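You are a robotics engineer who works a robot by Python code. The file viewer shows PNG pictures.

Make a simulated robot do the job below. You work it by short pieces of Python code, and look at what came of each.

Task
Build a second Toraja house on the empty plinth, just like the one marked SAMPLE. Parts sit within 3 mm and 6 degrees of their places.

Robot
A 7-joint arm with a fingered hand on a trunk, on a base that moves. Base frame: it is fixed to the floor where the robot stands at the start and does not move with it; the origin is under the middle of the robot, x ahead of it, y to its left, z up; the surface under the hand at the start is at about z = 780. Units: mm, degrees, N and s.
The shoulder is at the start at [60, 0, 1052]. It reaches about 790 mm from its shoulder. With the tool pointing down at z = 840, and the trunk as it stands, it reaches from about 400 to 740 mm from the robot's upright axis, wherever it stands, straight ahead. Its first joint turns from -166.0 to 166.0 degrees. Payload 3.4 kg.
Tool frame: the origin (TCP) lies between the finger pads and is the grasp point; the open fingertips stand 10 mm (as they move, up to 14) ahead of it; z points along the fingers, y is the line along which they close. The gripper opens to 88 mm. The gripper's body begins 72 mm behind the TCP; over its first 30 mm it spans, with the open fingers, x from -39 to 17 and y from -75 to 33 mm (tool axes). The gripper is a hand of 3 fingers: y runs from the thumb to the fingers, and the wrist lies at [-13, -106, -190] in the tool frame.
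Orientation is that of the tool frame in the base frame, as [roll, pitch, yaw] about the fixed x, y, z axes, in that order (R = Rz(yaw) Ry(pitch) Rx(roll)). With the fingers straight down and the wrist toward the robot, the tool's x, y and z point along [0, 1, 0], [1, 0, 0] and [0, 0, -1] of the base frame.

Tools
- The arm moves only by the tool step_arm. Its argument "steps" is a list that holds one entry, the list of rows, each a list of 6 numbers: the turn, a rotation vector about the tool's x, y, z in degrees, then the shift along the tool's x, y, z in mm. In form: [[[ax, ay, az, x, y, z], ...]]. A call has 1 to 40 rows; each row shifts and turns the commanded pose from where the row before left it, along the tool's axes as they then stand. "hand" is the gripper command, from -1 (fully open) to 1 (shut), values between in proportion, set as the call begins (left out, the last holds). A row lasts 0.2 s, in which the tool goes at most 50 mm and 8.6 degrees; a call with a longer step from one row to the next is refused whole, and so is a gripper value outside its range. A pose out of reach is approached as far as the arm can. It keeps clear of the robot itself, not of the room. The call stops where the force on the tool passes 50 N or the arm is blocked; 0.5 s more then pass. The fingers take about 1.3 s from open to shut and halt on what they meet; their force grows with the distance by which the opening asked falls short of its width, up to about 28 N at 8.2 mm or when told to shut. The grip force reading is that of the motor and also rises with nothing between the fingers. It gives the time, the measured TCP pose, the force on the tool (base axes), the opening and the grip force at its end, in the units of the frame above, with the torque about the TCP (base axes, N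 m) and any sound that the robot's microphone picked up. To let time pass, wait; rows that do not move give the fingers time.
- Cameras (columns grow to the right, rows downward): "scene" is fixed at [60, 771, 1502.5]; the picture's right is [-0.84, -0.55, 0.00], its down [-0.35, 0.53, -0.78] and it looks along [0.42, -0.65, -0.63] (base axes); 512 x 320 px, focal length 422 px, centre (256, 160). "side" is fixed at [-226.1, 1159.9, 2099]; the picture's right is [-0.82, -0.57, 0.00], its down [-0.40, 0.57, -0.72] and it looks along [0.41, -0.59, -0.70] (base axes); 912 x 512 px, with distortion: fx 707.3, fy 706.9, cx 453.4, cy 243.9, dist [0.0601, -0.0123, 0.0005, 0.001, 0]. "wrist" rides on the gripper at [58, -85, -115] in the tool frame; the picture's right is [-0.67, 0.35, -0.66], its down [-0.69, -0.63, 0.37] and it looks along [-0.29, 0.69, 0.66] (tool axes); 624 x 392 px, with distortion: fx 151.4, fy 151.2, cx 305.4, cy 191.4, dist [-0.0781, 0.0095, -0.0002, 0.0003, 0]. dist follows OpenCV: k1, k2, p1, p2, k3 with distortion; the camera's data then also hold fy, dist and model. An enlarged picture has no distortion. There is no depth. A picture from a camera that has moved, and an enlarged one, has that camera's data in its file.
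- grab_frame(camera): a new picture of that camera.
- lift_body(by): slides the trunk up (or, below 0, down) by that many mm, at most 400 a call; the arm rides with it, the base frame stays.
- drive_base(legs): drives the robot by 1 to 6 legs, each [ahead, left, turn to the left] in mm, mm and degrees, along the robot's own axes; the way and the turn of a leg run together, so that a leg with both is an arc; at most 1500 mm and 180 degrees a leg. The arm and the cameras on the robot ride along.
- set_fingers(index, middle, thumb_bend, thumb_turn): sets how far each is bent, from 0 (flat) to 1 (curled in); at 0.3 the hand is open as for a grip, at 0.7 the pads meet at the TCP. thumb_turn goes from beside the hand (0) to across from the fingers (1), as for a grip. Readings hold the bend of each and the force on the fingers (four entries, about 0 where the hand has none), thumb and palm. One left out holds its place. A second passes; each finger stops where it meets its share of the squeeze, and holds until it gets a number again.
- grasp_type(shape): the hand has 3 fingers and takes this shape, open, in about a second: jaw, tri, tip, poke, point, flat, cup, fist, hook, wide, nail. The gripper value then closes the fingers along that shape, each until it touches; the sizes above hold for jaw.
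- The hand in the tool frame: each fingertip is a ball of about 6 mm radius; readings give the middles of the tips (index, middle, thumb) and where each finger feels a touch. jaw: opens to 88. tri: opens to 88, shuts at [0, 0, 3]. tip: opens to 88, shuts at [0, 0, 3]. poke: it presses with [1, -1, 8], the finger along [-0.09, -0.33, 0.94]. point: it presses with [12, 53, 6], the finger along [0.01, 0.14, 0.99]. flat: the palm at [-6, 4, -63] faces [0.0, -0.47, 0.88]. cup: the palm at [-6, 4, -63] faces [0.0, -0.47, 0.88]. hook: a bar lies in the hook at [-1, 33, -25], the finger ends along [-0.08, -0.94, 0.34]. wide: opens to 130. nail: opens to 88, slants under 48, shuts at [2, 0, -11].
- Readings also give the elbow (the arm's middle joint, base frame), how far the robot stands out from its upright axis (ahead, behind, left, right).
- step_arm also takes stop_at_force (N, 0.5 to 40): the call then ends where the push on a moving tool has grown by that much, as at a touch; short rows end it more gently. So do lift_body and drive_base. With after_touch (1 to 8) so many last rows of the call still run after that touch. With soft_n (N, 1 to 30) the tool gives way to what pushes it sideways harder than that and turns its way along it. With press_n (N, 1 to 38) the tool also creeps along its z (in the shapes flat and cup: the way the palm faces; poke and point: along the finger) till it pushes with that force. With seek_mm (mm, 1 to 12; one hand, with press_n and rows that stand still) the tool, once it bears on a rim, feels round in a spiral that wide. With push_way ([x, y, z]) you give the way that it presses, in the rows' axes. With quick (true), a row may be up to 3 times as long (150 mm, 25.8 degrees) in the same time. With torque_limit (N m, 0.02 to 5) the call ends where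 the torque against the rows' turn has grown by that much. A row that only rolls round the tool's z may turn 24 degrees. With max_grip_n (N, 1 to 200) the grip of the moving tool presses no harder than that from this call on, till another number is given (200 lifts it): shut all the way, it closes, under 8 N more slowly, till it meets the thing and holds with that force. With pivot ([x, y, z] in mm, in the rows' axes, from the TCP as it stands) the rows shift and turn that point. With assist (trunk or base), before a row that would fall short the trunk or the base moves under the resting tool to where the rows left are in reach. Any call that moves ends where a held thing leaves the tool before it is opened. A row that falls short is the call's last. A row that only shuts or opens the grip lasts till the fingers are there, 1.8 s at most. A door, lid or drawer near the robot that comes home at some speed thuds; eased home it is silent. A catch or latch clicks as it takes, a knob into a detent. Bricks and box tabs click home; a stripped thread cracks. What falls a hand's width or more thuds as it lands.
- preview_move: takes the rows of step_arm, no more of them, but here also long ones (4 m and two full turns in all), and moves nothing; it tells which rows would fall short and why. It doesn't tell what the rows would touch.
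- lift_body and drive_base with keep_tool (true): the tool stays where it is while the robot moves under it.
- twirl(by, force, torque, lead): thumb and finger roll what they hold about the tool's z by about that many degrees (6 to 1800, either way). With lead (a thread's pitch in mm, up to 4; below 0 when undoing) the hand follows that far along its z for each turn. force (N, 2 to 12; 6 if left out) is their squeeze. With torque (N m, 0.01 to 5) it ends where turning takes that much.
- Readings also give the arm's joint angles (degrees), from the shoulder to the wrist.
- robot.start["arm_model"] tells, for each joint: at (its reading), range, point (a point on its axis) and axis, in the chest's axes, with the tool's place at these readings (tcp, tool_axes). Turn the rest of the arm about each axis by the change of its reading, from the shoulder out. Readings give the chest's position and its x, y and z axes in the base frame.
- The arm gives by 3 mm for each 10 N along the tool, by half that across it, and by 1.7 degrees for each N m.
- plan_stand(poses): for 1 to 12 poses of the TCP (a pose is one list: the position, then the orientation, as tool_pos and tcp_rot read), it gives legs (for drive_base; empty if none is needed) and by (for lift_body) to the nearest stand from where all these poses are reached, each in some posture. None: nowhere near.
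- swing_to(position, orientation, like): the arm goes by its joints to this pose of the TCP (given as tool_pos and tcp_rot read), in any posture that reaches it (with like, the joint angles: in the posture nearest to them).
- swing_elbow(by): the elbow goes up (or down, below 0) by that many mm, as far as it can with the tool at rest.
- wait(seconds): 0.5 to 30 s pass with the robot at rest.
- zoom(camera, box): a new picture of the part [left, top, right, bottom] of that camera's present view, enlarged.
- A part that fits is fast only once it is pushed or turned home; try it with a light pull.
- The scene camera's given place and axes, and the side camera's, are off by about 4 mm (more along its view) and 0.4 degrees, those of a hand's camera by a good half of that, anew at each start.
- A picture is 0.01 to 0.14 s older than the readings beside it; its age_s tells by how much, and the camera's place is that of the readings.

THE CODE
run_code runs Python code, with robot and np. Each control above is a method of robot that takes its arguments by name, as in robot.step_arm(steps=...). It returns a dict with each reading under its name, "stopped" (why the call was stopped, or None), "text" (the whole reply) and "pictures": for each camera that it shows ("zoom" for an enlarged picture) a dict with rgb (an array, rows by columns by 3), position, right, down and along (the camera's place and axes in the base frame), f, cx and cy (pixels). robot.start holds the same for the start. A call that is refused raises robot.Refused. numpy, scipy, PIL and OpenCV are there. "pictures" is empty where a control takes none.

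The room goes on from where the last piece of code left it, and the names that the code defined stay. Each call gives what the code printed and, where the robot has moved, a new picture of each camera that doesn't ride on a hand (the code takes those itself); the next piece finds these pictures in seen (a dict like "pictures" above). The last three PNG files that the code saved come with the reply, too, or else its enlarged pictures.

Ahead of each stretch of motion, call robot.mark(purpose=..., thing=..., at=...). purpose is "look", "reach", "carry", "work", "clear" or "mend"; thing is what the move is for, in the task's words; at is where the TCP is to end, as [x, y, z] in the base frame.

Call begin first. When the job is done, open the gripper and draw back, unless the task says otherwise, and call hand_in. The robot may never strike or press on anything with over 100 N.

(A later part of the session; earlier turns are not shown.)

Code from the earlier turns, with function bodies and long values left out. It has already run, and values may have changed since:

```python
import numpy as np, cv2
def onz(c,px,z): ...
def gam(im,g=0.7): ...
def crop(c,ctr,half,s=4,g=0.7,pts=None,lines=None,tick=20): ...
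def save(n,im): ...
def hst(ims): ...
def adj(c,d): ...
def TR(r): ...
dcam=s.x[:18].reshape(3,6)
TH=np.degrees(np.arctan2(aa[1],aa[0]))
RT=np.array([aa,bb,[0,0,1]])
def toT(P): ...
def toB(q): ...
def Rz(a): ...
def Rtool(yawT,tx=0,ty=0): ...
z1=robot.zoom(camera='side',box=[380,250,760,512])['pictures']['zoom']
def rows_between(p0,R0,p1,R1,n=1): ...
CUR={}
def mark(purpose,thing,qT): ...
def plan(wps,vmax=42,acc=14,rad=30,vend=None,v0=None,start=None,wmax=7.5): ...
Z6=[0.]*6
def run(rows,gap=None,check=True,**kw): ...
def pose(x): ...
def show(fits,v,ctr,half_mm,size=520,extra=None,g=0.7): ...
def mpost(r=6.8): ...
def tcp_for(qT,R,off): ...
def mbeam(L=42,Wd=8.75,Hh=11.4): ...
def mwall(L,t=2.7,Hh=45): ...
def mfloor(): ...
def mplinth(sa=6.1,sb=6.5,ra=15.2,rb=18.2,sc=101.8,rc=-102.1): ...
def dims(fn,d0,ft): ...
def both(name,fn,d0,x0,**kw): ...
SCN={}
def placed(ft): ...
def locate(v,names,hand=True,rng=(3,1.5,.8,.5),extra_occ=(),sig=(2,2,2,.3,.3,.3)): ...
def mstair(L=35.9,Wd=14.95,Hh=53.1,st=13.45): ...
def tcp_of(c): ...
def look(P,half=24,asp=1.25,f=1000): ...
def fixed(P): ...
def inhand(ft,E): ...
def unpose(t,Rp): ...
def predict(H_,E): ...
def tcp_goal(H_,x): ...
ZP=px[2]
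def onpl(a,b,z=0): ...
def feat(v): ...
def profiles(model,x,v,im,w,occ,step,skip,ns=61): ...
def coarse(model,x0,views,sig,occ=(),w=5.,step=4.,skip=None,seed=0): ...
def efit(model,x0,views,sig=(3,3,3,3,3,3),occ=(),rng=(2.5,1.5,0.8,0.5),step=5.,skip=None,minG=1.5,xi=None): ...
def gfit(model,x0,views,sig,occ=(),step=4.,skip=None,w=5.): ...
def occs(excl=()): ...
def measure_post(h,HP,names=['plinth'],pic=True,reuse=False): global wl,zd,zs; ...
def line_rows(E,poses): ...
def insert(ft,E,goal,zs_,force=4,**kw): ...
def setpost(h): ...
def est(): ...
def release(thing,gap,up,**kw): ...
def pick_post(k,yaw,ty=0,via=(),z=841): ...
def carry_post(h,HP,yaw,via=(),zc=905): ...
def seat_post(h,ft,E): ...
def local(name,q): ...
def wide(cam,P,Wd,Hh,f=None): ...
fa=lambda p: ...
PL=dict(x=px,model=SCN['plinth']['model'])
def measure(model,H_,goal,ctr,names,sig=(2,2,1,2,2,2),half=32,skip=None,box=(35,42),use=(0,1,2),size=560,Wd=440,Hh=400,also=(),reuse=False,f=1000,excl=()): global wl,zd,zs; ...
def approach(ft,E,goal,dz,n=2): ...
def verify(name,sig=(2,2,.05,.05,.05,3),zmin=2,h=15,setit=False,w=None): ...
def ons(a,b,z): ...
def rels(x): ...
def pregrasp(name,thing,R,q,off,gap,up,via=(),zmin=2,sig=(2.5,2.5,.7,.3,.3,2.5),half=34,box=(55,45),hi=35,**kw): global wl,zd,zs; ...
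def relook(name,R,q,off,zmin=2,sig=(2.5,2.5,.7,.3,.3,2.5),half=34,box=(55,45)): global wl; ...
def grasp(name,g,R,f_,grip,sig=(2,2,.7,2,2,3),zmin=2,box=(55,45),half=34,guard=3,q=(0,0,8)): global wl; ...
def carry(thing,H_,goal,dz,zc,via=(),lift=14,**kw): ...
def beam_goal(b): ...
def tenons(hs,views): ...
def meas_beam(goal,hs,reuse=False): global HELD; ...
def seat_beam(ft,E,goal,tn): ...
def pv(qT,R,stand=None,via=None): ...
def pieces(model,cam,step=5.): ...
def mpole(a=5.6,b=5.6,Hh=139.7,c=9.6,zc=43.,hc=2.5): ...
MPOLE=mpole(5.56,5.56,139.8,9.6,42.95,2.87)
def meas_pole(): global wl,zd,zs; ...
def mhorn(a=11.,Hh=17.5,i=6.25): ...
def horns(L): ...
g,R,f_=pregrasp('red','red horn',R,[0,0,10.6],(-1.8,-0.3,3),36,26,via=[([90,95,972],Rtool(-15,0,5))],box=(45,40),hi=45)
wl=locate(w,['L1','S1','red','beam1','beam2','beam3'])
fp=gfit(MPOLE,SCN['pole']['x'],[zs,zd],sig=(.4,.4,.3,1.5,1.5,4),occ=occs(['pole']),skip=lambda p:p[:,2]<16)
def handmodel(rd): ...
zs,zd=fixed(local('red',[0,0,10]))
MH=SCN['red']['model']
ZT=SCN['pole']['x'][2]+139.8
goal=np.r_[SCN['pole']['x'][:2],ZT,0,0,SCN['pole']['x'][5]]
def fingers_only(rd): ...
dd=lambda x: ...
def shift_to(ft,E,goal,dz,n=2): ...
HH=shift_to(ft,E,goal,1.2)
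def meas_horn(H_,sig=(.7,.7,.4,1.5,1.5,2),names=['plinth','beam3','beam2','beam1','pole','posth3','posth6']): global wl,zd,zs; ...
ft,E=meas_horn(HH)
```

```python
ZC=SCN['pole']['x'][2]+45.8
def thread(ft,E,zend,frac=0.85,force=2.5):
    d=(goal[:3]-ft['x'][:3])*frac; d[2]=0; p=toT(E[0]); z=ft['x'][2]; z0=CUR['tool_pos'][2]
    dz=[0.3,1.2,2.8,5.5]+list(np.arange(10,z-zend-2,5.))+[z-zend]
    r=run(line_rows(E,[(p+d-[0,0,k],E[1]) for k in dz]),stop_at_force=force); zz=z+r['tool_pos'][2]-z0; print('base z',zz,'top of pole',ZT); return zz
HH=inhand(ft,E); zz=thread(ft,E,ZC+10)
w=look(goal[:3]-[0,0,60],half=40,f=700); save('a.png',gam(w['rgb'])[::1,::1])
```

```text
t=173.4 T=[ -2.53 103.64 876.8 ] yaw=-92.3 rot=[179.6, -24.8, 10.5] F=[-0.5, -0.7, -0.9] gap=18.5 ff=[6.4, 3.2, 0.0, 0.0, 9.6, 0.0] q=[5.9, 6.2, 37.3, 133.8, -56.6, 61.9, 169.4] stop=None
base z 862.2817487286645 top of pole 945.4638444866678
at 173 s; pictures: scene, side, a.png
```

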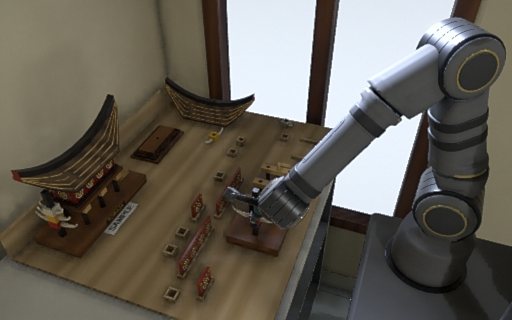

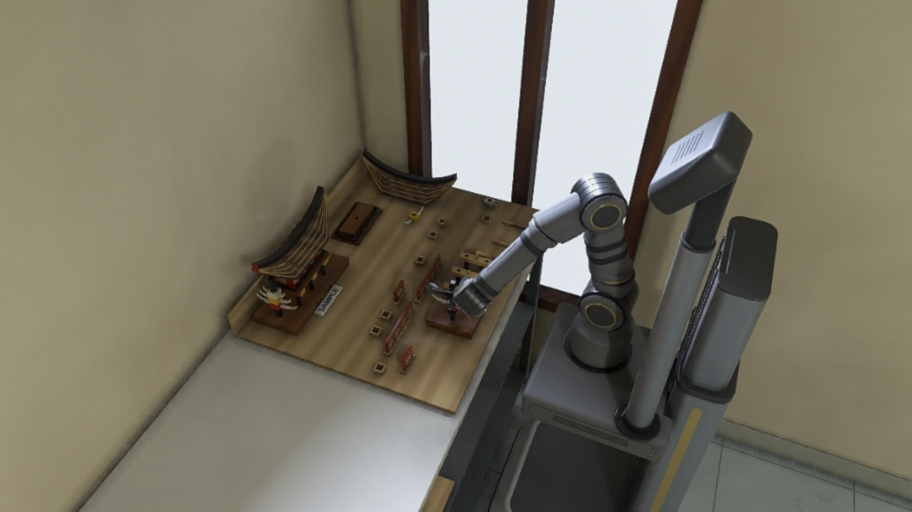

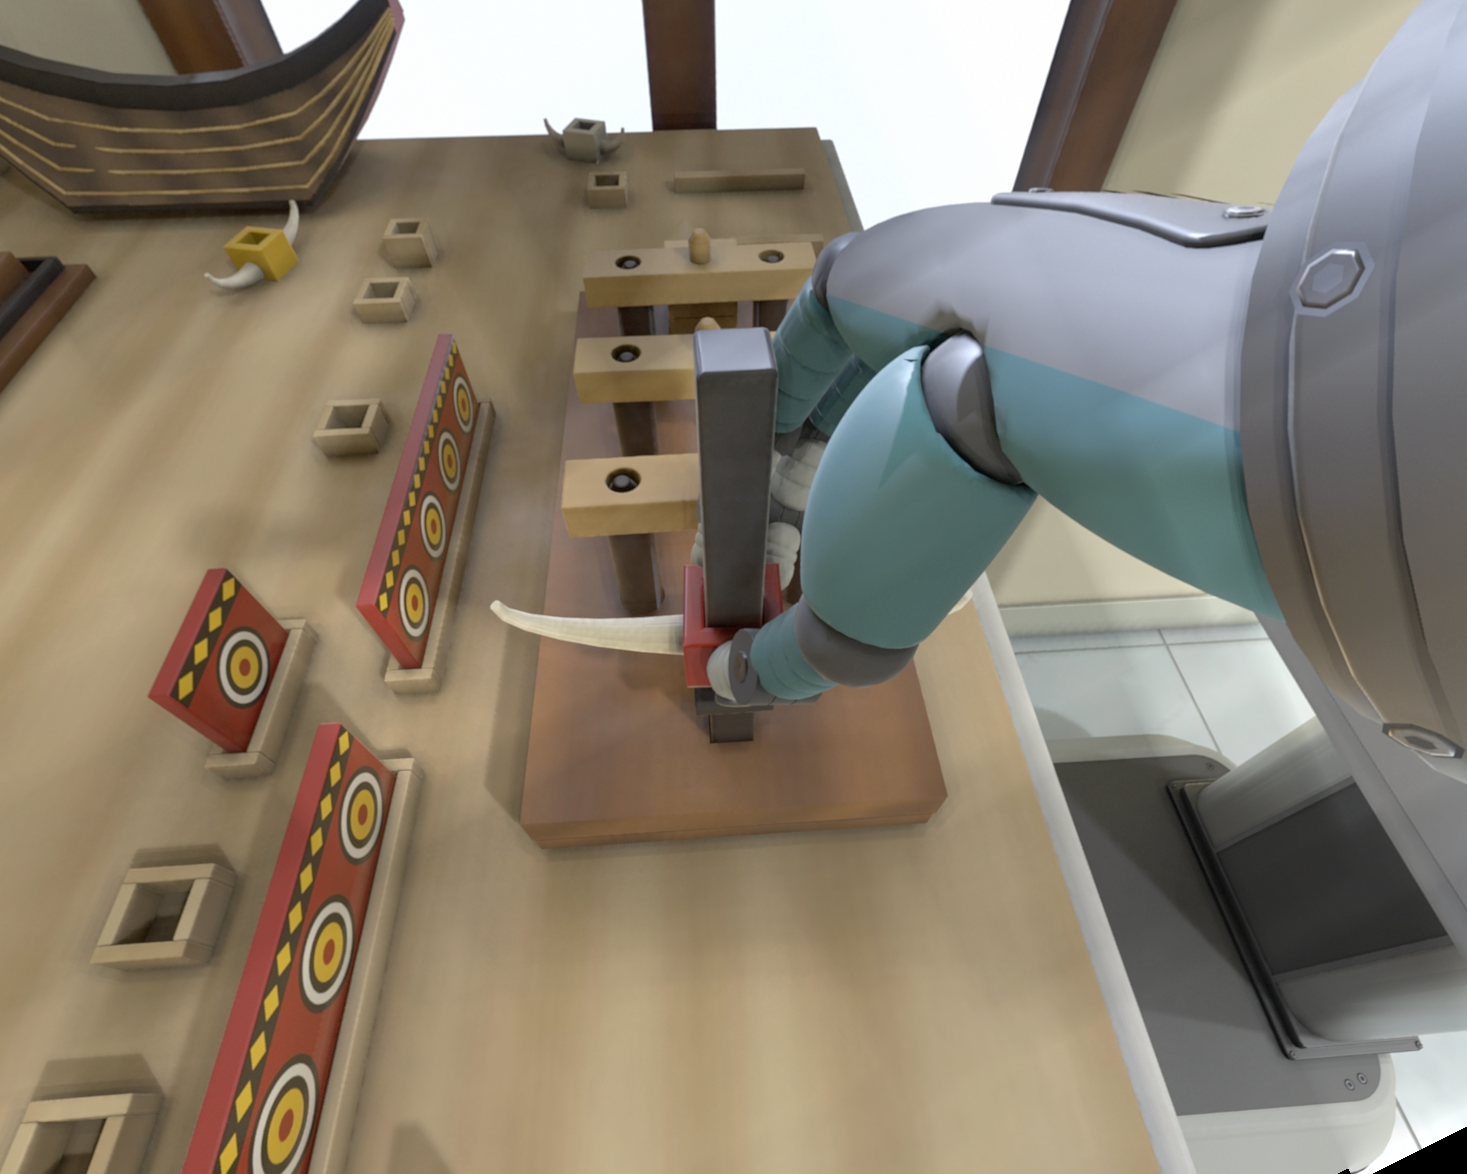

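```python
def release_along(thing,gap,back,ztop):
    E=TR(CUR); p=toT(E[0]); ax=-(RT@E[1][:,2]); q=p+ax*back; top=np.r_[q[:2],max(ztop,q[2]+1)]; mark('clear',thing,top)
    return run([Z6]+plan([(q,E[1]),(top,E[1])],start=E,vend=14,rad=15),gap=gap)
release_along('red horn',29,55,968); SCN['red']=dict(x=np.r_[goal[:2],ZC,0,0,0],model=MH)
R=Rtool(SCN['yellow']['x'][5]-90,0,17)
g,R,f_=pregrasp('yellow','yellow horn',R,[0,0,10.2],(-1.8,0.5,3),36,26,via=[([30,20,972],None),([170,-140,925],None)],box=(45,40),hi=40)
zs=wide('scene',goal[:3]-[0,0,75],400,480); zd=wide('side',goal[:3]-[0,0,75],400,480)
def pole_check(views,zmin=16):
    fp=gfit(MPOLE,SCN['pole']['x'],views,sig=(.4,.4,.1,1.5,1.5,3),occ=occs(['pole']),skip=lambda p:p[:,2]<zmin); t,Rp=pose(fp['x']); print('pole',fp['x']-SCN['pole']['x'],'top',toT(t+Rp@[0,0,139.8])-goal[:3],fp['txt']); return fp
fp=pole_check([zs,zd]); fr=gfit(MH,SCN['red']['x'],[zs,zd],sig=(.5,.5,3,1,1,4),occ=occs(['red'])); print(fr['x']-SCN['red']['x'],fr['txt'])
save('b.png',show([fp,fr],zs,toB(goal[:3]-[0,0,72]),(55,62),size=600))
```

```text
t=175.7 T=[-25.25 104.23 968.6 ] yaw=-92.3 rot=[179.7, -24.8, 10.5] F=[-0.7, 0.3, -0.2] gap=30.0 ff=[0.0, 0.0, 0.0, 0.1, 0.0, 0.0] q=[9.2, -15.3, 38.6, 131.4, -37.7, 67.1, 145.9] stop=None
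t=179.7 T=[ 242.08 -203.88  835.6 ] yaw=-13.1 rot=[179.9, -16.7, 89.6] F=[0.2, 0.4, -1.3] gap=35.8 ff=[0.0, 0.0, 0.1, 0.0, 0.0, 0.1] q=[45.5, 67.6, 29.9, 43.6, 2.1, 42.7, -23.2] stop=None
yellow by reading [-0.03 -0.55 -0.17 -0.11  0.07 -1.29] [0.41 0.18 0.67 0.25 0.29 0.29] [n=24 in=1.00 med=0.06]
to go [ -1.49  -0.8  -27.99] [[4.8, 24.1, 3.1], [-9.7, 24.3, 3.7], [-0.8, -24.8, 2.9]]
pole [-0.14  0.15 -0.    0.13 -0.1  -2.27] top [-0.38 -0.16 -0.  ] [n=50 in=0.92 med=0.11] [n=50 in=0.78 med=0.15]
[-0.15 -0.14  1.23  1.34 -0.1  -1.  ] [n=38 in=0.79 med=0.09] [n=38 in=0.79 med=0.08]
at 180 s; pictures: scene, side, a.png, b.png
```

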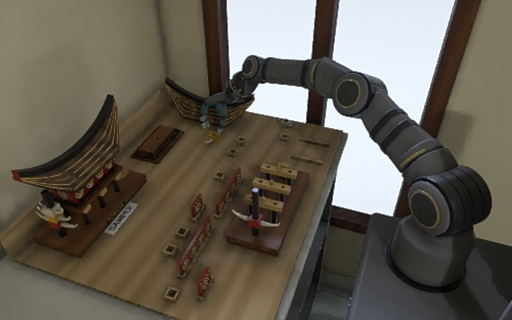

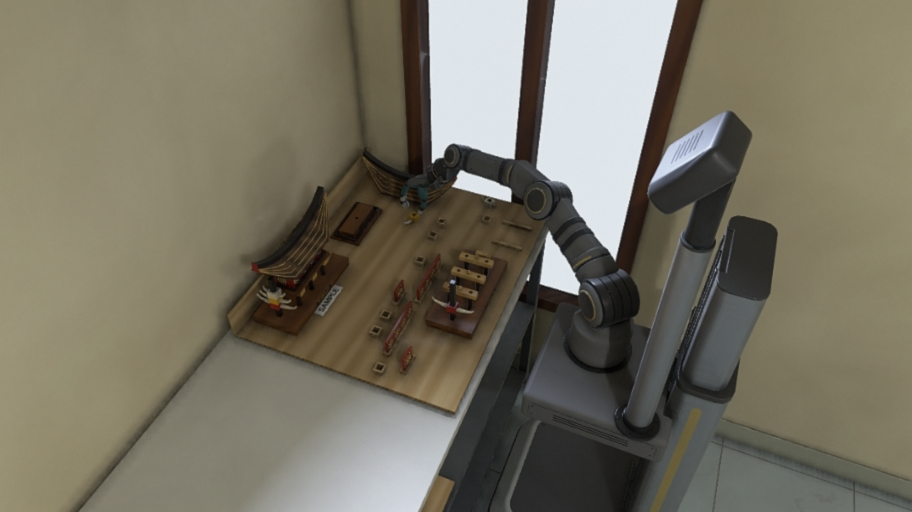

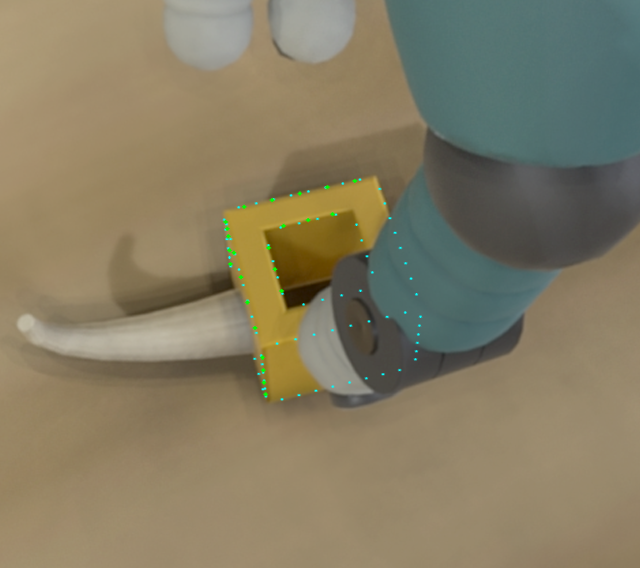

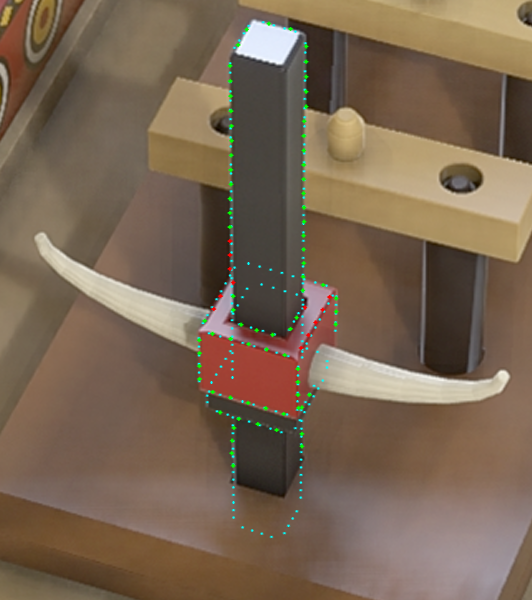

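```python
def update_pole(fp):
    global goal
    t,Rp=pose(fp['x']); top=toT(t+Rp@[0,0,139.8]); SCN['pole']['x']=fp['x'].copy(); goal=np.r_[top[:2],ZT,0,0,np.clip(fp['x'][5]*0.4,-1.5,1.5)]
update_pole(fp); SCN['red']['x']=np.r_[fr['x'][:2]+[0,-0.5],ZC+0.5,0,0,-1]
HH=grasp('yellow',g,R,f_,11,box=(40,32),half=26)
ff=CUR['finger forces']; assert min(ff[0],ff[1])>1 and ff[4]>5
MH=SCN['yellow']['model']; del SCN['yellow']
carry('yellow horn',HH,goal,5,985)
ft,E=meas_horn(HH,sig=(1,1,.6,2,2,3))
```

```text
t=181.3 T=[ 240.51 -202.2   806.9 ] yaw=-14.1 rot=[-179.8, -17.3, 88.5] F=[0.6, -0.5, -0.6] gap=35.8 ff=[0.1, 0.0, 0.0, 0.0, 0.0, 0.0] q=[45.9, 69.7, 29.8, 45.1, 2.5, 39.5, -23.9] stop=None
t=182.8 T=[ 240.41 -202.17  806.9 ] yaw=-14.0 rot=[-179.8, -17.3, 88.6] F=[-0.6, 0.0, -0.5] gap=19.3 ff=[6.3, 3.3, 0.1, 0.0, 9.6, 0.1] q=[45.9, 69.7, 29.8, 45.2, 2.5, 39.5, -23.8] stop=None
[[5.7, 15.9, 3.4], [-8.8, 15.8, 3.3], [0.3, -14.3, 2.0]] [[5.9, 11.9, 3.9], [-8.7, 12.3, 3.0], [-0.7, -9.9, 2.0]]
held [0.36 0.64 0.01 0.51 0.78 0.99] [0.51 0.29 0.59 0.66 0.89 0.47] [n=20 in=1.00 med=0.03]
in hand [-6.27  1.51 11.53]
t=187.3 T=[  4.36 104.65 960.2 ] yaw=-92.1 rot=[179.3, -17.4, 10.8] F=[-0.2, 0.4, 0.1] gap=17.9 ff=[6.1, 3.8, 0.0, 0.0, 9.7, 0.1] q=[-17.2, -1.9, 11.0, 121.3, -42.2, 73.4, 143.0] stop=None
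locate n 102 in 0.80 d [1.02 0.05 0.15 0.16 0.16 0.14] sd [0.47 0.27 0.39 0.07 0.13 0.04]
pred [ 3.15  0.62  1.79  0.23 -0.12 -0.13] 
fit [ 3.28  1.68  1.7  -0.45  0.74  0.7 ] [0.08 0.17 0.15 0.63 0.29 0.24] [n=38 in=0.92 med=0.13] [n=17 in=0.88 med=0.17] [n=12 in=0.75 med=0.04]
at 187 s; pictures: scene, side, a.png
```

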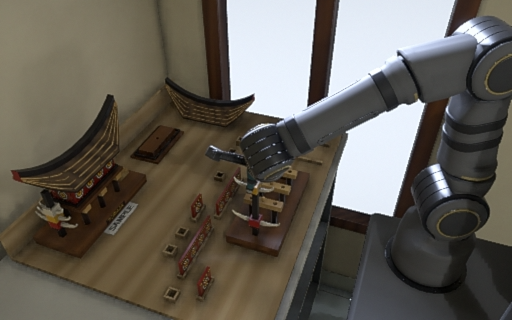

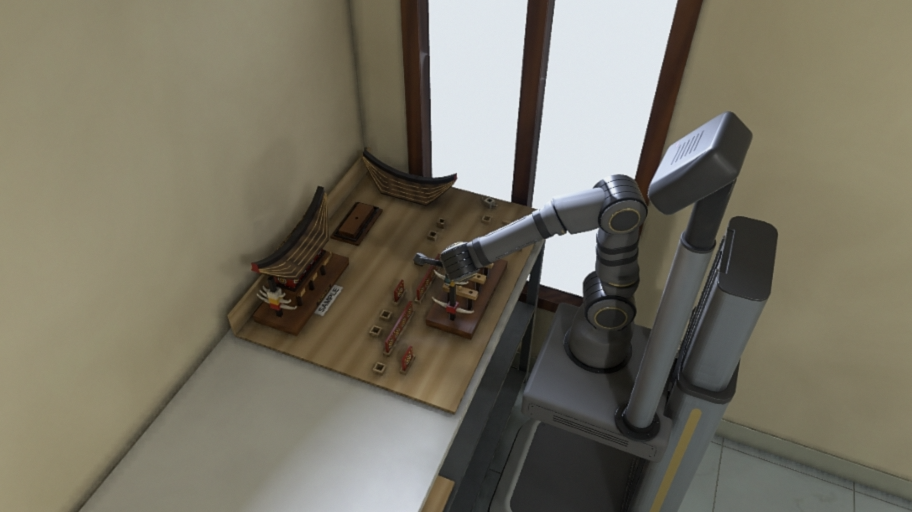

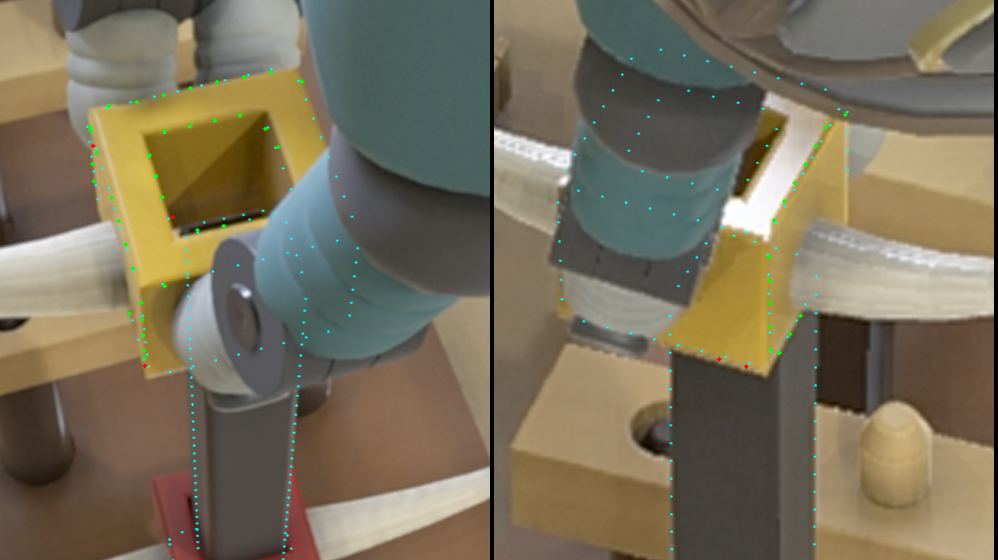

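```python
HH=shift_to(ft,E,goal,1.8)
ft,E=meas_horn(HH,sig=(1,1,.6,1.5,1.5,2))
```

```text
t=188.2 T=[ -0.22 103.43 960.6 ] yaw=-92.1 rot=[179.3, -17.4, 10.8] F=[-0.5, -0.1, 0.3] gap=17.9 ff=[6.0, 3.8, 0.0, 0.1, 9.6, 0.1] q=[-17.2, -3.0, 11.0, 122.3, -42.0, 73.3, 142.9] stop=None
locate n 107 in 0.82 d [ 1.47 -0.22 -0.04  0.18  0.13 -0.03] sd [0.41 0.24 0.36 0.06 0.11 0.04]
pred [-1.1   0.21  1.87 -0.44  0.71  0.53] 
fit [-0.88 -0.64  2.27 -1.31  1.09 -0.02] [0.09 0.2  0.17 0.54 0.33 0.27] [n=37 in=0.81 med=0.09] [n=14 in=0.64 med=0.20] [n=10 in=0.70 med=0.08]
at 188 s; pictures: scene, side, a.png
```

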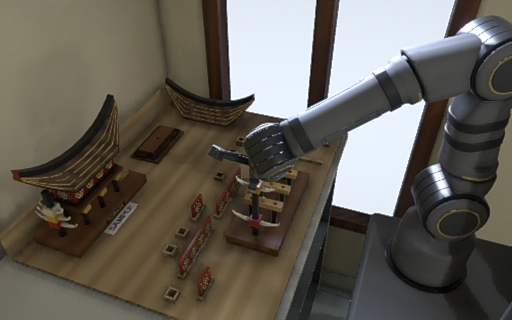

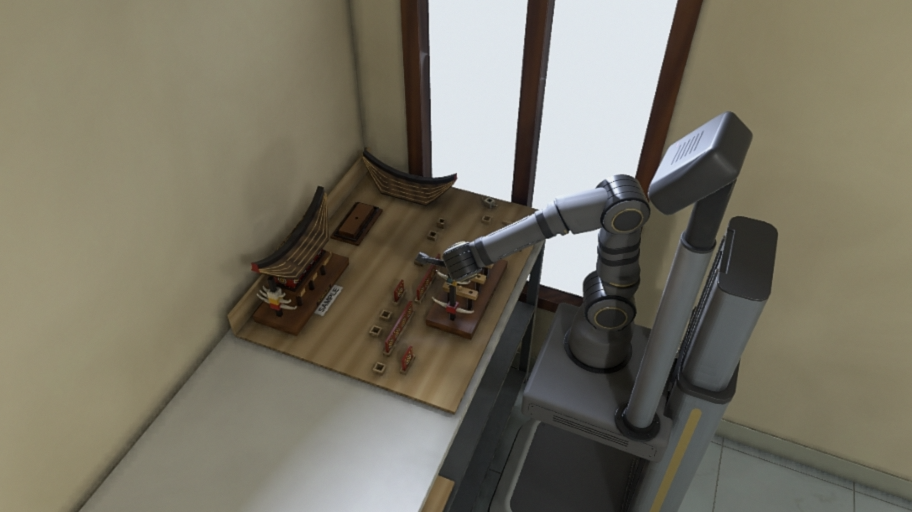

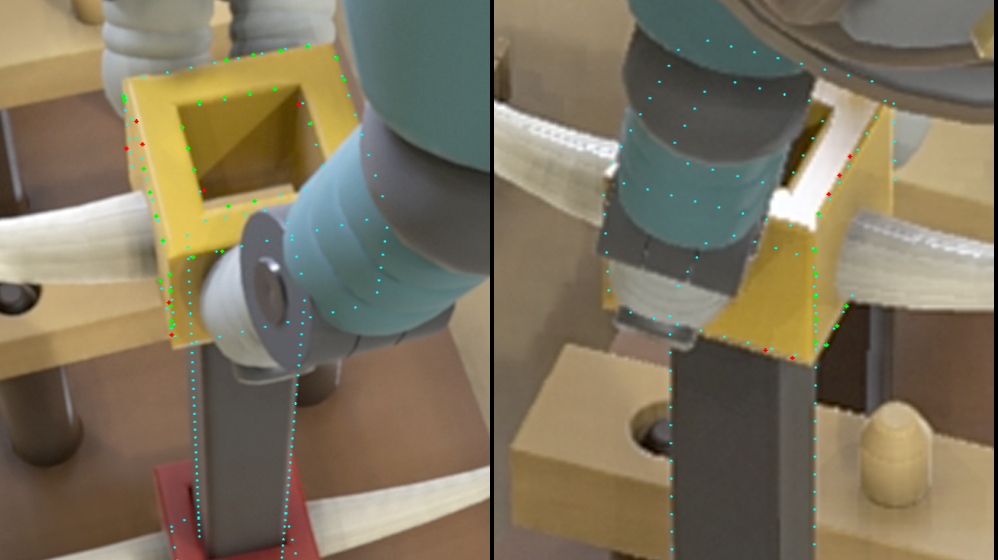

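```python
ft['x'][1]+=0.25
HH=inhand(ft,E); zz=thread(ft,E,ZC+17.5-1)
```

```text
t=193.1 T=[  1.21 102.49 883.2 ] yaw=-92.1 rot=[179.3, -17.4, 10.8] F=[0.5, -0.3, 1.8] gap=16.2 ff=[5.9, 4.2, 0.0, 0.0, 10.3, 0.0] q=[-17.5, 6.6, 11.0, 128.2, -48.0, 63.4, 155.5] stop=stopped in row 19: the force on the tool changed by as much as was asked; the commanded pose now lies on the row's line, as far along as the tool got
base z 870.3360576057097 top of pole 945.4638444866678
at 193 s; pictures: scene, side
```

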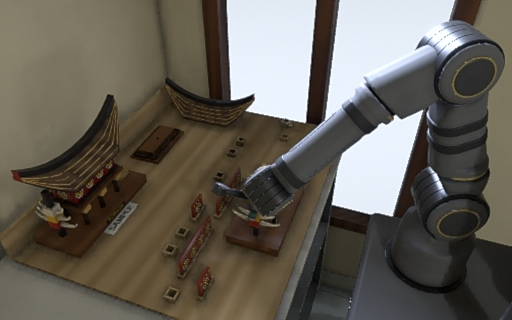

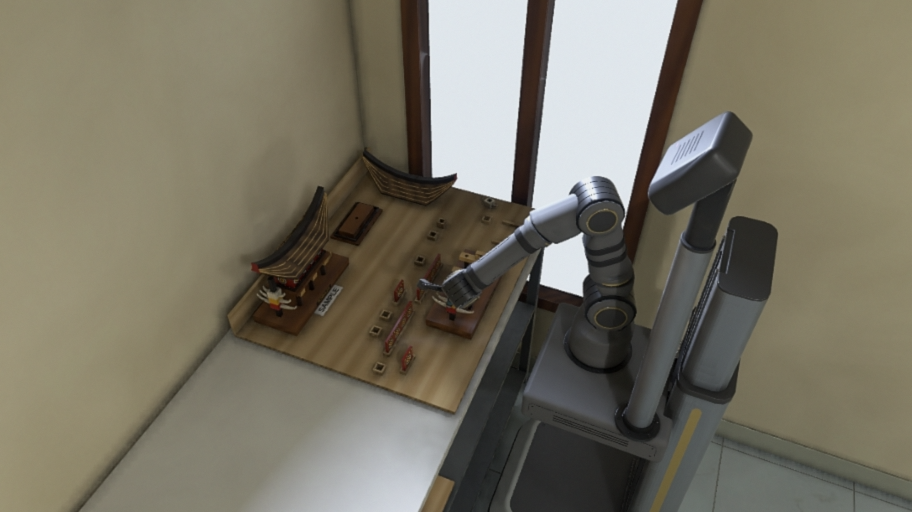

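```python
release_along('yellow horn',32,60,968); SCN['yellow']=dict(x=np.r_[goal[:2],ZC+18,0,0,0],model=MH)
R=Rtool(SCN['white']['x'][5]-90,0,15)
g,R,f_=pregrasp('white','white horn',R,[0,0,10],(-1.8,0.5,3),33,26,via=[([-5,0,972],None),([45,-250,935],None)],box=(45,40),hi=55)
zs=wide('scene',goal[:3]-[0,0,75],400,480); zd=wide('side',goal[:3]-[0,0,75],400,480)
fp=pole_check([zs,zd]); fr=gfit(MH,SCN['yellow']['x'],[zs,zd],sig=(.5,.5,3,1,1,4),occ=occs(['yellow'])); print(fr['x']-SCN['yellow']['x'],fr['txt'])
save('b.png',show([fp,fr],zs,toB(goal[:3]-[0,0,72]),(55,62),size=600))
```

```text
t=195.4 T=[-17.6  104.05 968.4 ] yaw=-92.1 rot=[179.3, -17.4, 10.8] F=[-0.1, -0.7, -0.1] gap=29.8 ff=[0.0, 0.0, 0.0, 0.0, 0.0, 0.0] q=[-17.9, -6.9, 11.7, 124.9, -40.5, 74.7, 142.6] stop=None
t=199.6 T=[  70.75 -342.12  834.2 ] yaw=-109.1 rot=[179.8, -14.8, -6.4] F=[0.3, -1.0, 0.2] gap=31.8 ff=[0.1, 0.0, 0.1, 0.0, 0.0, 0.0] q=[23.9, 45.5, -18.6, 80.4, -32.8, 36.4, 102.9] stop=None
white by reading [-1.28 -1.02 -0.03 -0.03 -0.06 -0.17] [0.23 0.39 0.67 0.29 0.25 0.27] [n=23 in=0.96 med=0.02]
to go [ -1.54  -0.39 -26.45] [[4.8, 23.0, 3.0], [-9.9, 21.9, 3.0], [0.1, -23.6, 3.0]]
pole [-0.01 -0.1   0.01  0.05  0.15  0.43] top [ 0.36 -0.21  0.01] [n=42 in=0.86 med=0.11] [n=41 in=0.83 med=0.11]
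[ 0.34  0.27  1.41  2.42  0.97 -1.05] [n=36 in=0.75 med=0.14] [n=35 in=0.74 med=0.13]
at 200 s; pictures: scene, side, a.png, b.png
```

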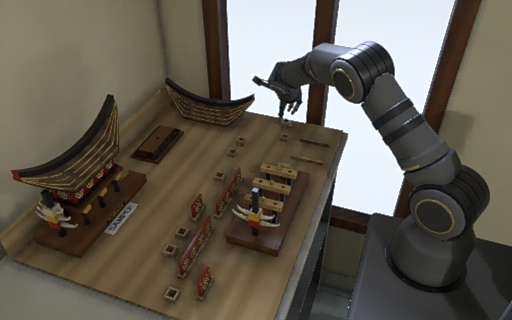

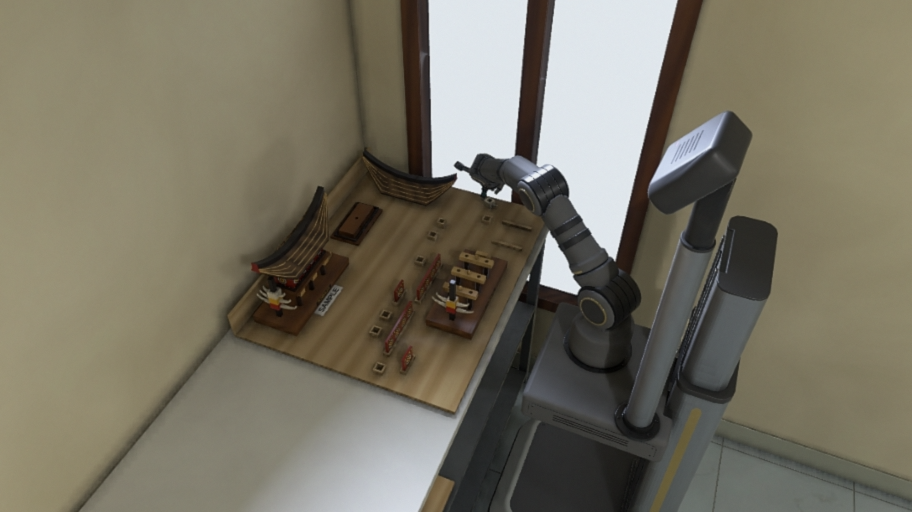

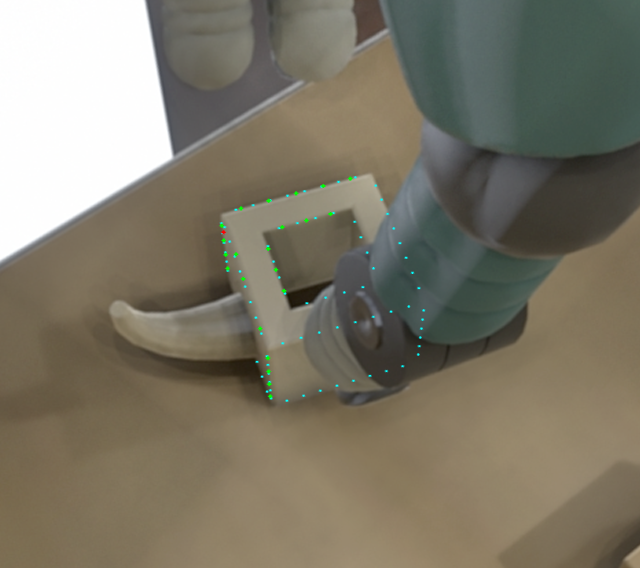

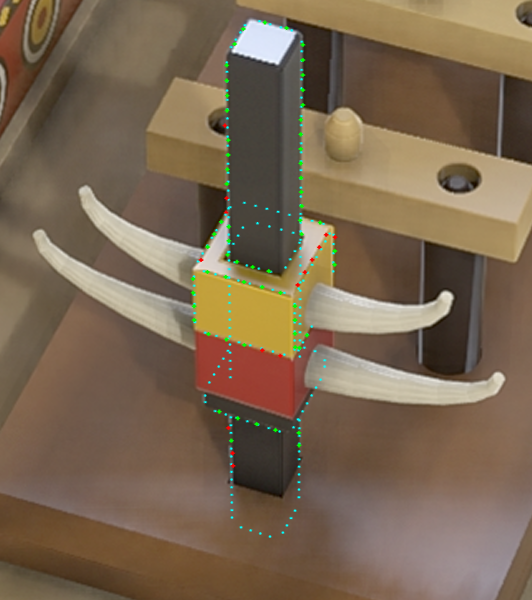

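```python
update_pole(fp); SCN['yellow']['x']=np.r_[fr['x'][:2]+[0,-0.5],ZC+18.5,0,0,-1]
SCN['white']['model']=mhorn(Hh=17.8)+horns(28)
HH=grasp('white',g,R,f_,11,box=(40,32),half=26)
ff=CUR['finger forces']; assert min(ff[0],ff[1])>1 and ff[4]>5
MH=SCN['white']['model']; del SCN['white']
carry('white horn',HH,goal,6,985,lift=30)
ft,E=meas_horn(HH,sig=(1,1,.6,2,2,3))
```

```text
t=201.2 T=[  70.08 -341.46  808.5 ] yaw=-109.0 rot=[179.8, -14.7, -6.3] F=[0.3, 0.0, -0.3] gap=31.8 ff=[0.1, 0.0, 0.0, 0.1, 0.1, 0.0] q=[23.2, 48.7, -19.7, 80.7, -33.2, 33.5, 105.3] stop=None
t=202.4 T=[  69.89 -341.42  808.  ] yaw=-109.1 rot=[179.8, -14.7, -6.4] F=[0.2, 0.4, 0.3] gap=20.7 ff=[5.4, 2.9, 0.0, 0.0, 8.5, 0.0] q=[23.2, 48.7, -19.7, 80.8, -33.2, 33.4, 105.4] stop=None
[[4.8, 14.8, 3.5], [-8.8, 14.6, 3.0], [0.3, -15.2, 1.5]] [[5.2, 10.4, 3.0], [-8.8, 10.1, 3.1], [0.0, -10.5, 1.6]]
held [ 0.41  0.23  0.22 -0.45  1.58 -3.64] [0.41 0.51 0.61 0.81 0.81 0.55] [n=22 in=0.77 med=0.09]
in hand [-4.29  1.37 12.72]
t=207.4 T=[  0.95 103.16 964.6 ] yaw=-87.6 rot=[-179.3, -16.4, 14.8] F=[-0.6, -0.4, -0.1] gap=19.9 ff=[5.8, 3.5, 0.1, 0.0, 9.1, 0.1] q=[-10.2, -5.4, 16.3, 123.4, -40.7, 69.9, 136.7] stop=None
locate n 95 in 0.92 d [-0.33  1.11  0.13  0.29  0.04  0.02] sd [0.36 0.29 0.4  0.08 0.09 0.04]
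pred [ 0.59  1.32  5.39  0.17 -0.38 -0.45] 
fit [ 1.38  1.28  4.89  1.19 -1.89  2.72] [0.08 0.19 0.2  0.55 0.33 0.24] [n=35 in=0.91 med=0.09] [n=16 in=0.62 med=0.28] [n=14 in=0.50 med=0.30]
at 207 s; pictures: scene, side, a.png
```

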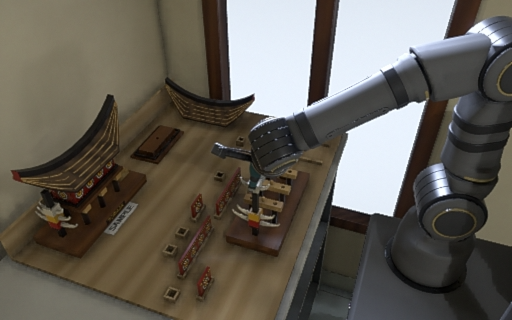

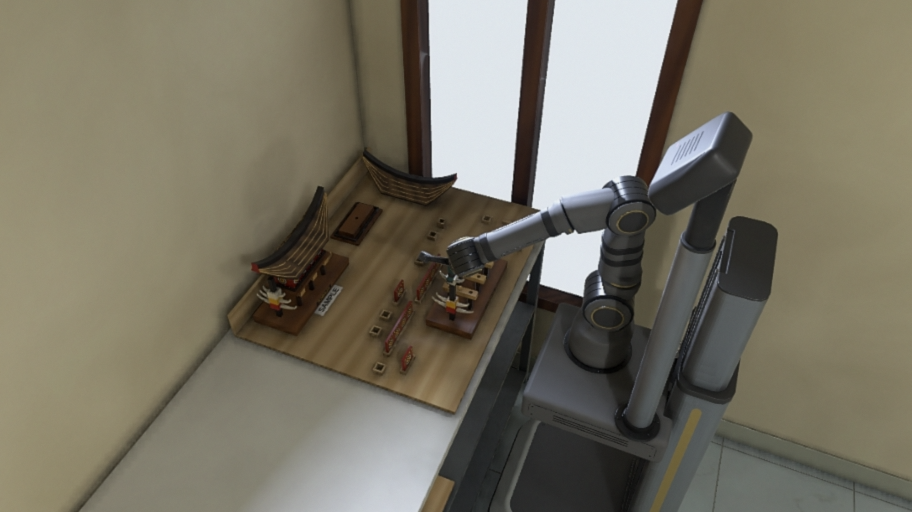

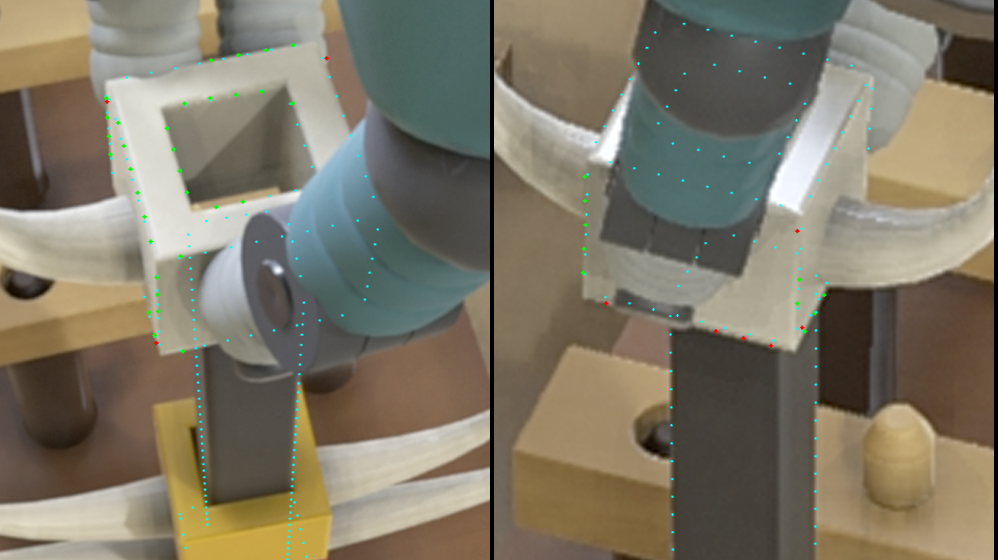

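```python
MH=mhorn(11.1,17.9,6.25)+horns(28)
HH=approach(ft,E,goal,2.0)
ft,E=meas_horn(HH,sig=(1,1,.6,1.5,1.5,2))
```

```text
t=208.1 T=[  0.85 101.34 961.8 ] yaw=-90.1 rot=[179.8, -14.5, 12.6] F=[-0.9, 0.8, -0.2] gap=19.9 ff=[5.8, 3.3, 0.0, 0.0, 9.1, 0.0] q=[-10.2, -3.0, 16.5, 121.3, -40.2, 73.0, 137.6] stop=None
locate n 110 in 0.85 d [ 1.13 -0.98 -0.47  0.27 -0.11 -0.  ] sd [0.42 0.25 0.35 0.07 0.11 0.04]
pred [ 2.07 -3.24  1.49  0.2  -0.17  0.28] 
fit [ 0.03 -0.    2.05  0.49  0.09  0.21] [0.07 0.16 0.15 0.63 0.3  0.24] [n=35 in=0.89 med=0.09] [n=22 in=0.50 med=0.28] [n=18 in=0.61 med=0.23]
at 208 s; pictures: scene, side, a.png
```

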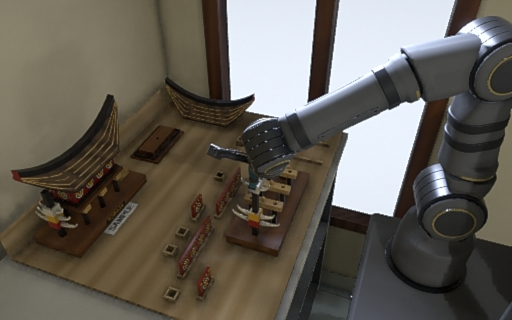

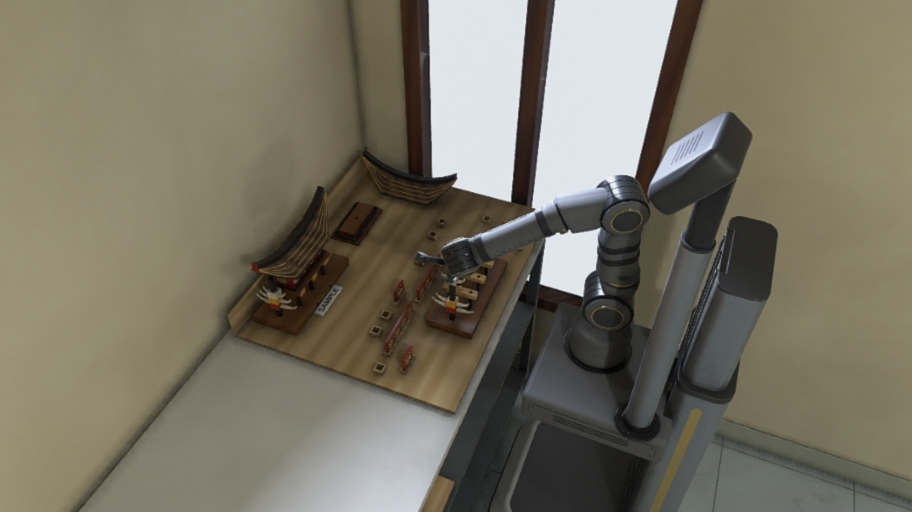

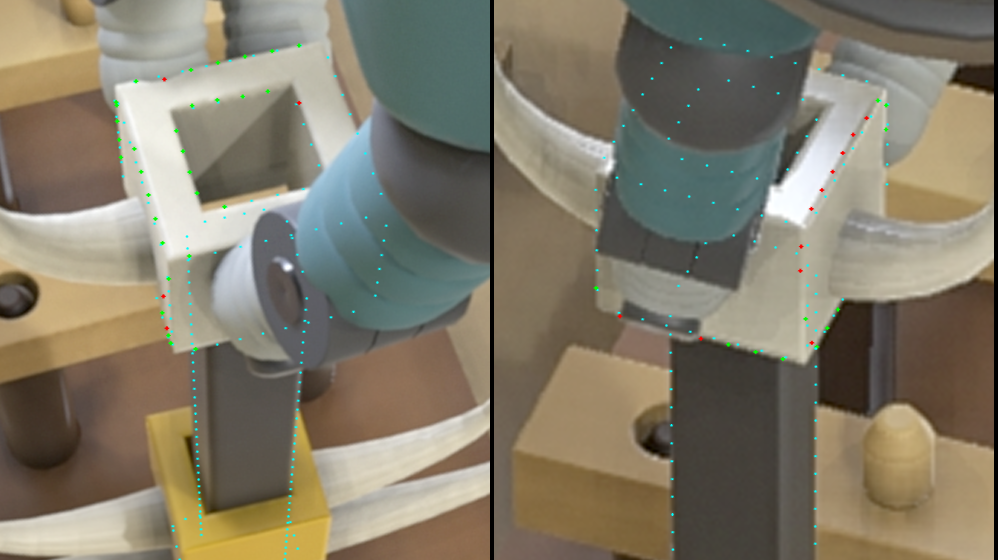

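```python
HH=inhand(ft,E); zz=thread(ft,E,ZC+36-1)
```

```text
t=211.5 T=[ -1.06 101.97 900.4 ] yaw=-90.2 rot=[179.8, -14.4, 12.5] F=[-0.1, 0.7, 2.6] gap=19.4 ff=[6.0, 3.8, 0.0, 0.0, 9.5, 0.0] q=[-10.6, 3.7, 16.8, 126.6, -44.9, 65.6, 147.4] stop=None
base z 886.1133284927357 top of pole 945.4638444866678
at 212 s; pictures: scene, side
```

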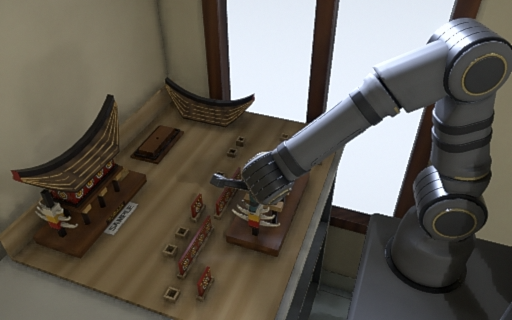

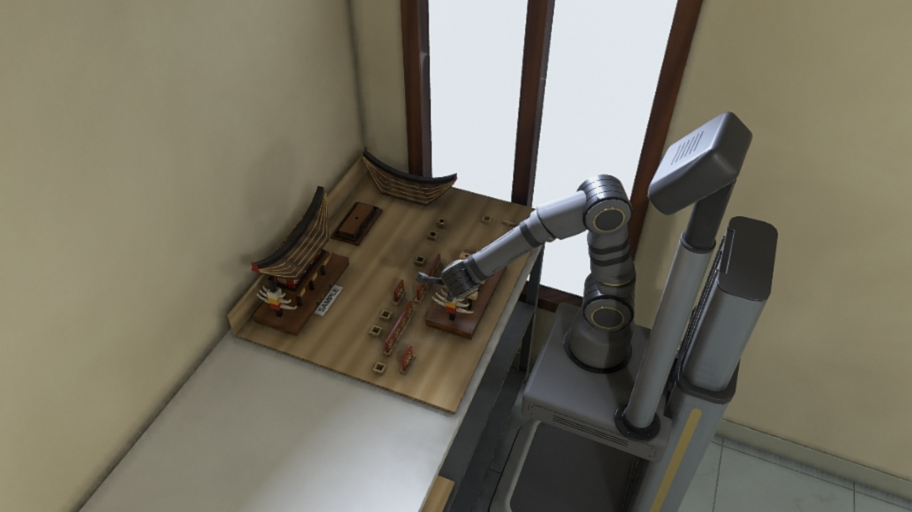

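```python
release_along('white horn',33,50,975); SCN['white']=dict(x=np.r_[goal[:2],ZC+36.3,0,0,0],model=MH)
z1a=adj(z1,dcam[1]); print('skirting',toT(onz(z1a,[(378,256),(760,362),(905,404)],0)))
def pv(qT,R,stand=None,dz=0):
    P=toB(qT); x,y,h=CUR['robot x, y, heading']
    if stand is not None:
        B=toB([stand[0],stand[1],0]); dR=Rz(h-TH); P=np.array([x,y,-dz])+dR@(P-B); R=dR@R
    p0,R0=TR(CUR); rows=rows_between(p0,R0,P,R,8)
    return robot.preview_move(steps=[[[float(v) for v in row] for row in rows]])['text'].split('\n')[0][:250]
F=(-355,-135)
for dz in (-50,):
  for n,q,R_ in [('floor',[375.5,-127,817],Rtool(1,-1.5)),('floor hi',[375.5,-127,860],Rtool(1,-1.5)),('floorp',[0,0,895],Rtool(0,-1.5)),('floorp hi',[0,0,935],Rtool(0,-1.5)),('Lnear',[-25,0,921],Rtool(0)),('Lnear hi',[-25,0,975],Rtool(0)),('L2',[105,172,833],Rtool(0)),('S2',[49,248,833],Rtool(0,0,0)),
    ('wall p',[-8,64,921],Rtool(-90,0,26)),('wall p hi',[-8,64,975],Rtool(-90,0,26)),('wall s',[0,-64,921],Rtool(90)),('wall s',[0,-64,921],Rtool(-90)),('roof',[298,-308,860],Rtool(-90,0,12)),('roofp',[0,0,985],Rtool(0,0,12)),('roofp hi',[0,0,1030],Rtool(0,0,12))]: print(dz,n,pv(q,R_,F,dz))
```

```text
t=213.8 T=[-12.43 101.96 975.4 ] yaw=-90.3 rot=[179.9, -14.4, 12.4] F=[-0.2, 0.4, -0.1] gap=33.8 ff=[0.0, 0.0, 0.0, 0.0, 0.0, 0.0] q=[-10.6, -6.8, 16.6, 122.3, -38.5, 75.0, 135.8] stop=None
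skirting [[ -102.54  -378.02     0.  ]
 [ -769.58  -419.03     0.  ]
 [-1002.45  -429.92     0.  ]]
-50 floor every row is in reach
-50 floor hi every row is in reach
-50 floorp every row is in reach
-50 floorp hi every row is in reach
-50 Lnear every row is in reach
-50 Lnear hi every row is in reach
-50 L2 every row is in reach
-50 S2 every row is in reach
-50 wall p every row is in reach
-50 wall p hi every row is in reach
-50 wall s every row is in reach
-50 wall s every row is in reach
-50 roof every row is in reach
-50 roofp every row is in reach
-50 roofp hi every row is in reach
at 214 s; pictures: scene, side
```

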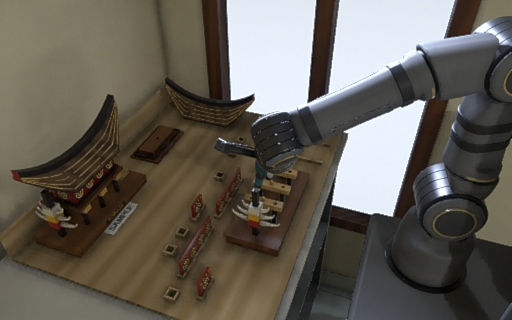

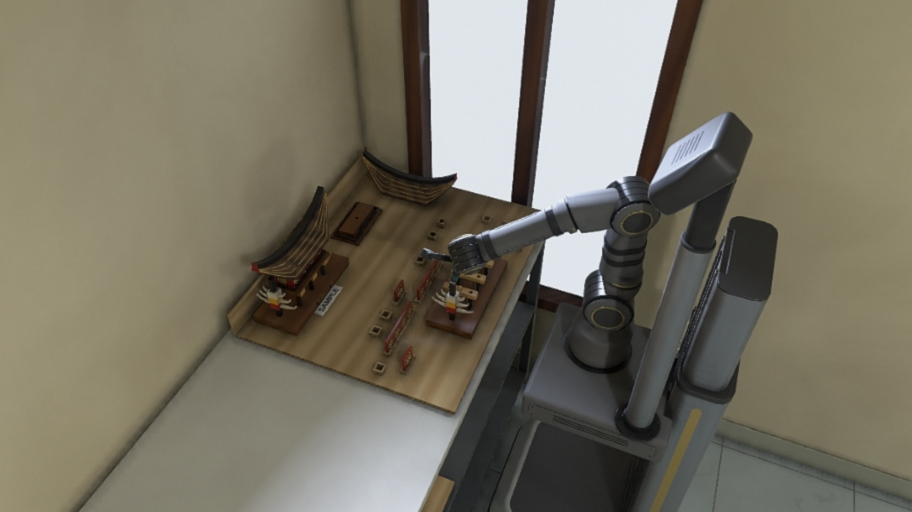

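```python
z1=adj(robot.zoom(camera='side',box=[490,330,720,470])['pictures']['zoom'],dcam[1])
L=[toB([[-700,b,0],[0,b,0]]) for b in (-372,-400)]+[toB([[-93,-380,z],[-93,100,z]]) for z in (0,)]
save('a.png',crop(z1,(456,256),(456,256),1.4,g=0.6,lines=L,tick=100))
```

```text
at 214 s; pictures: a.png
```

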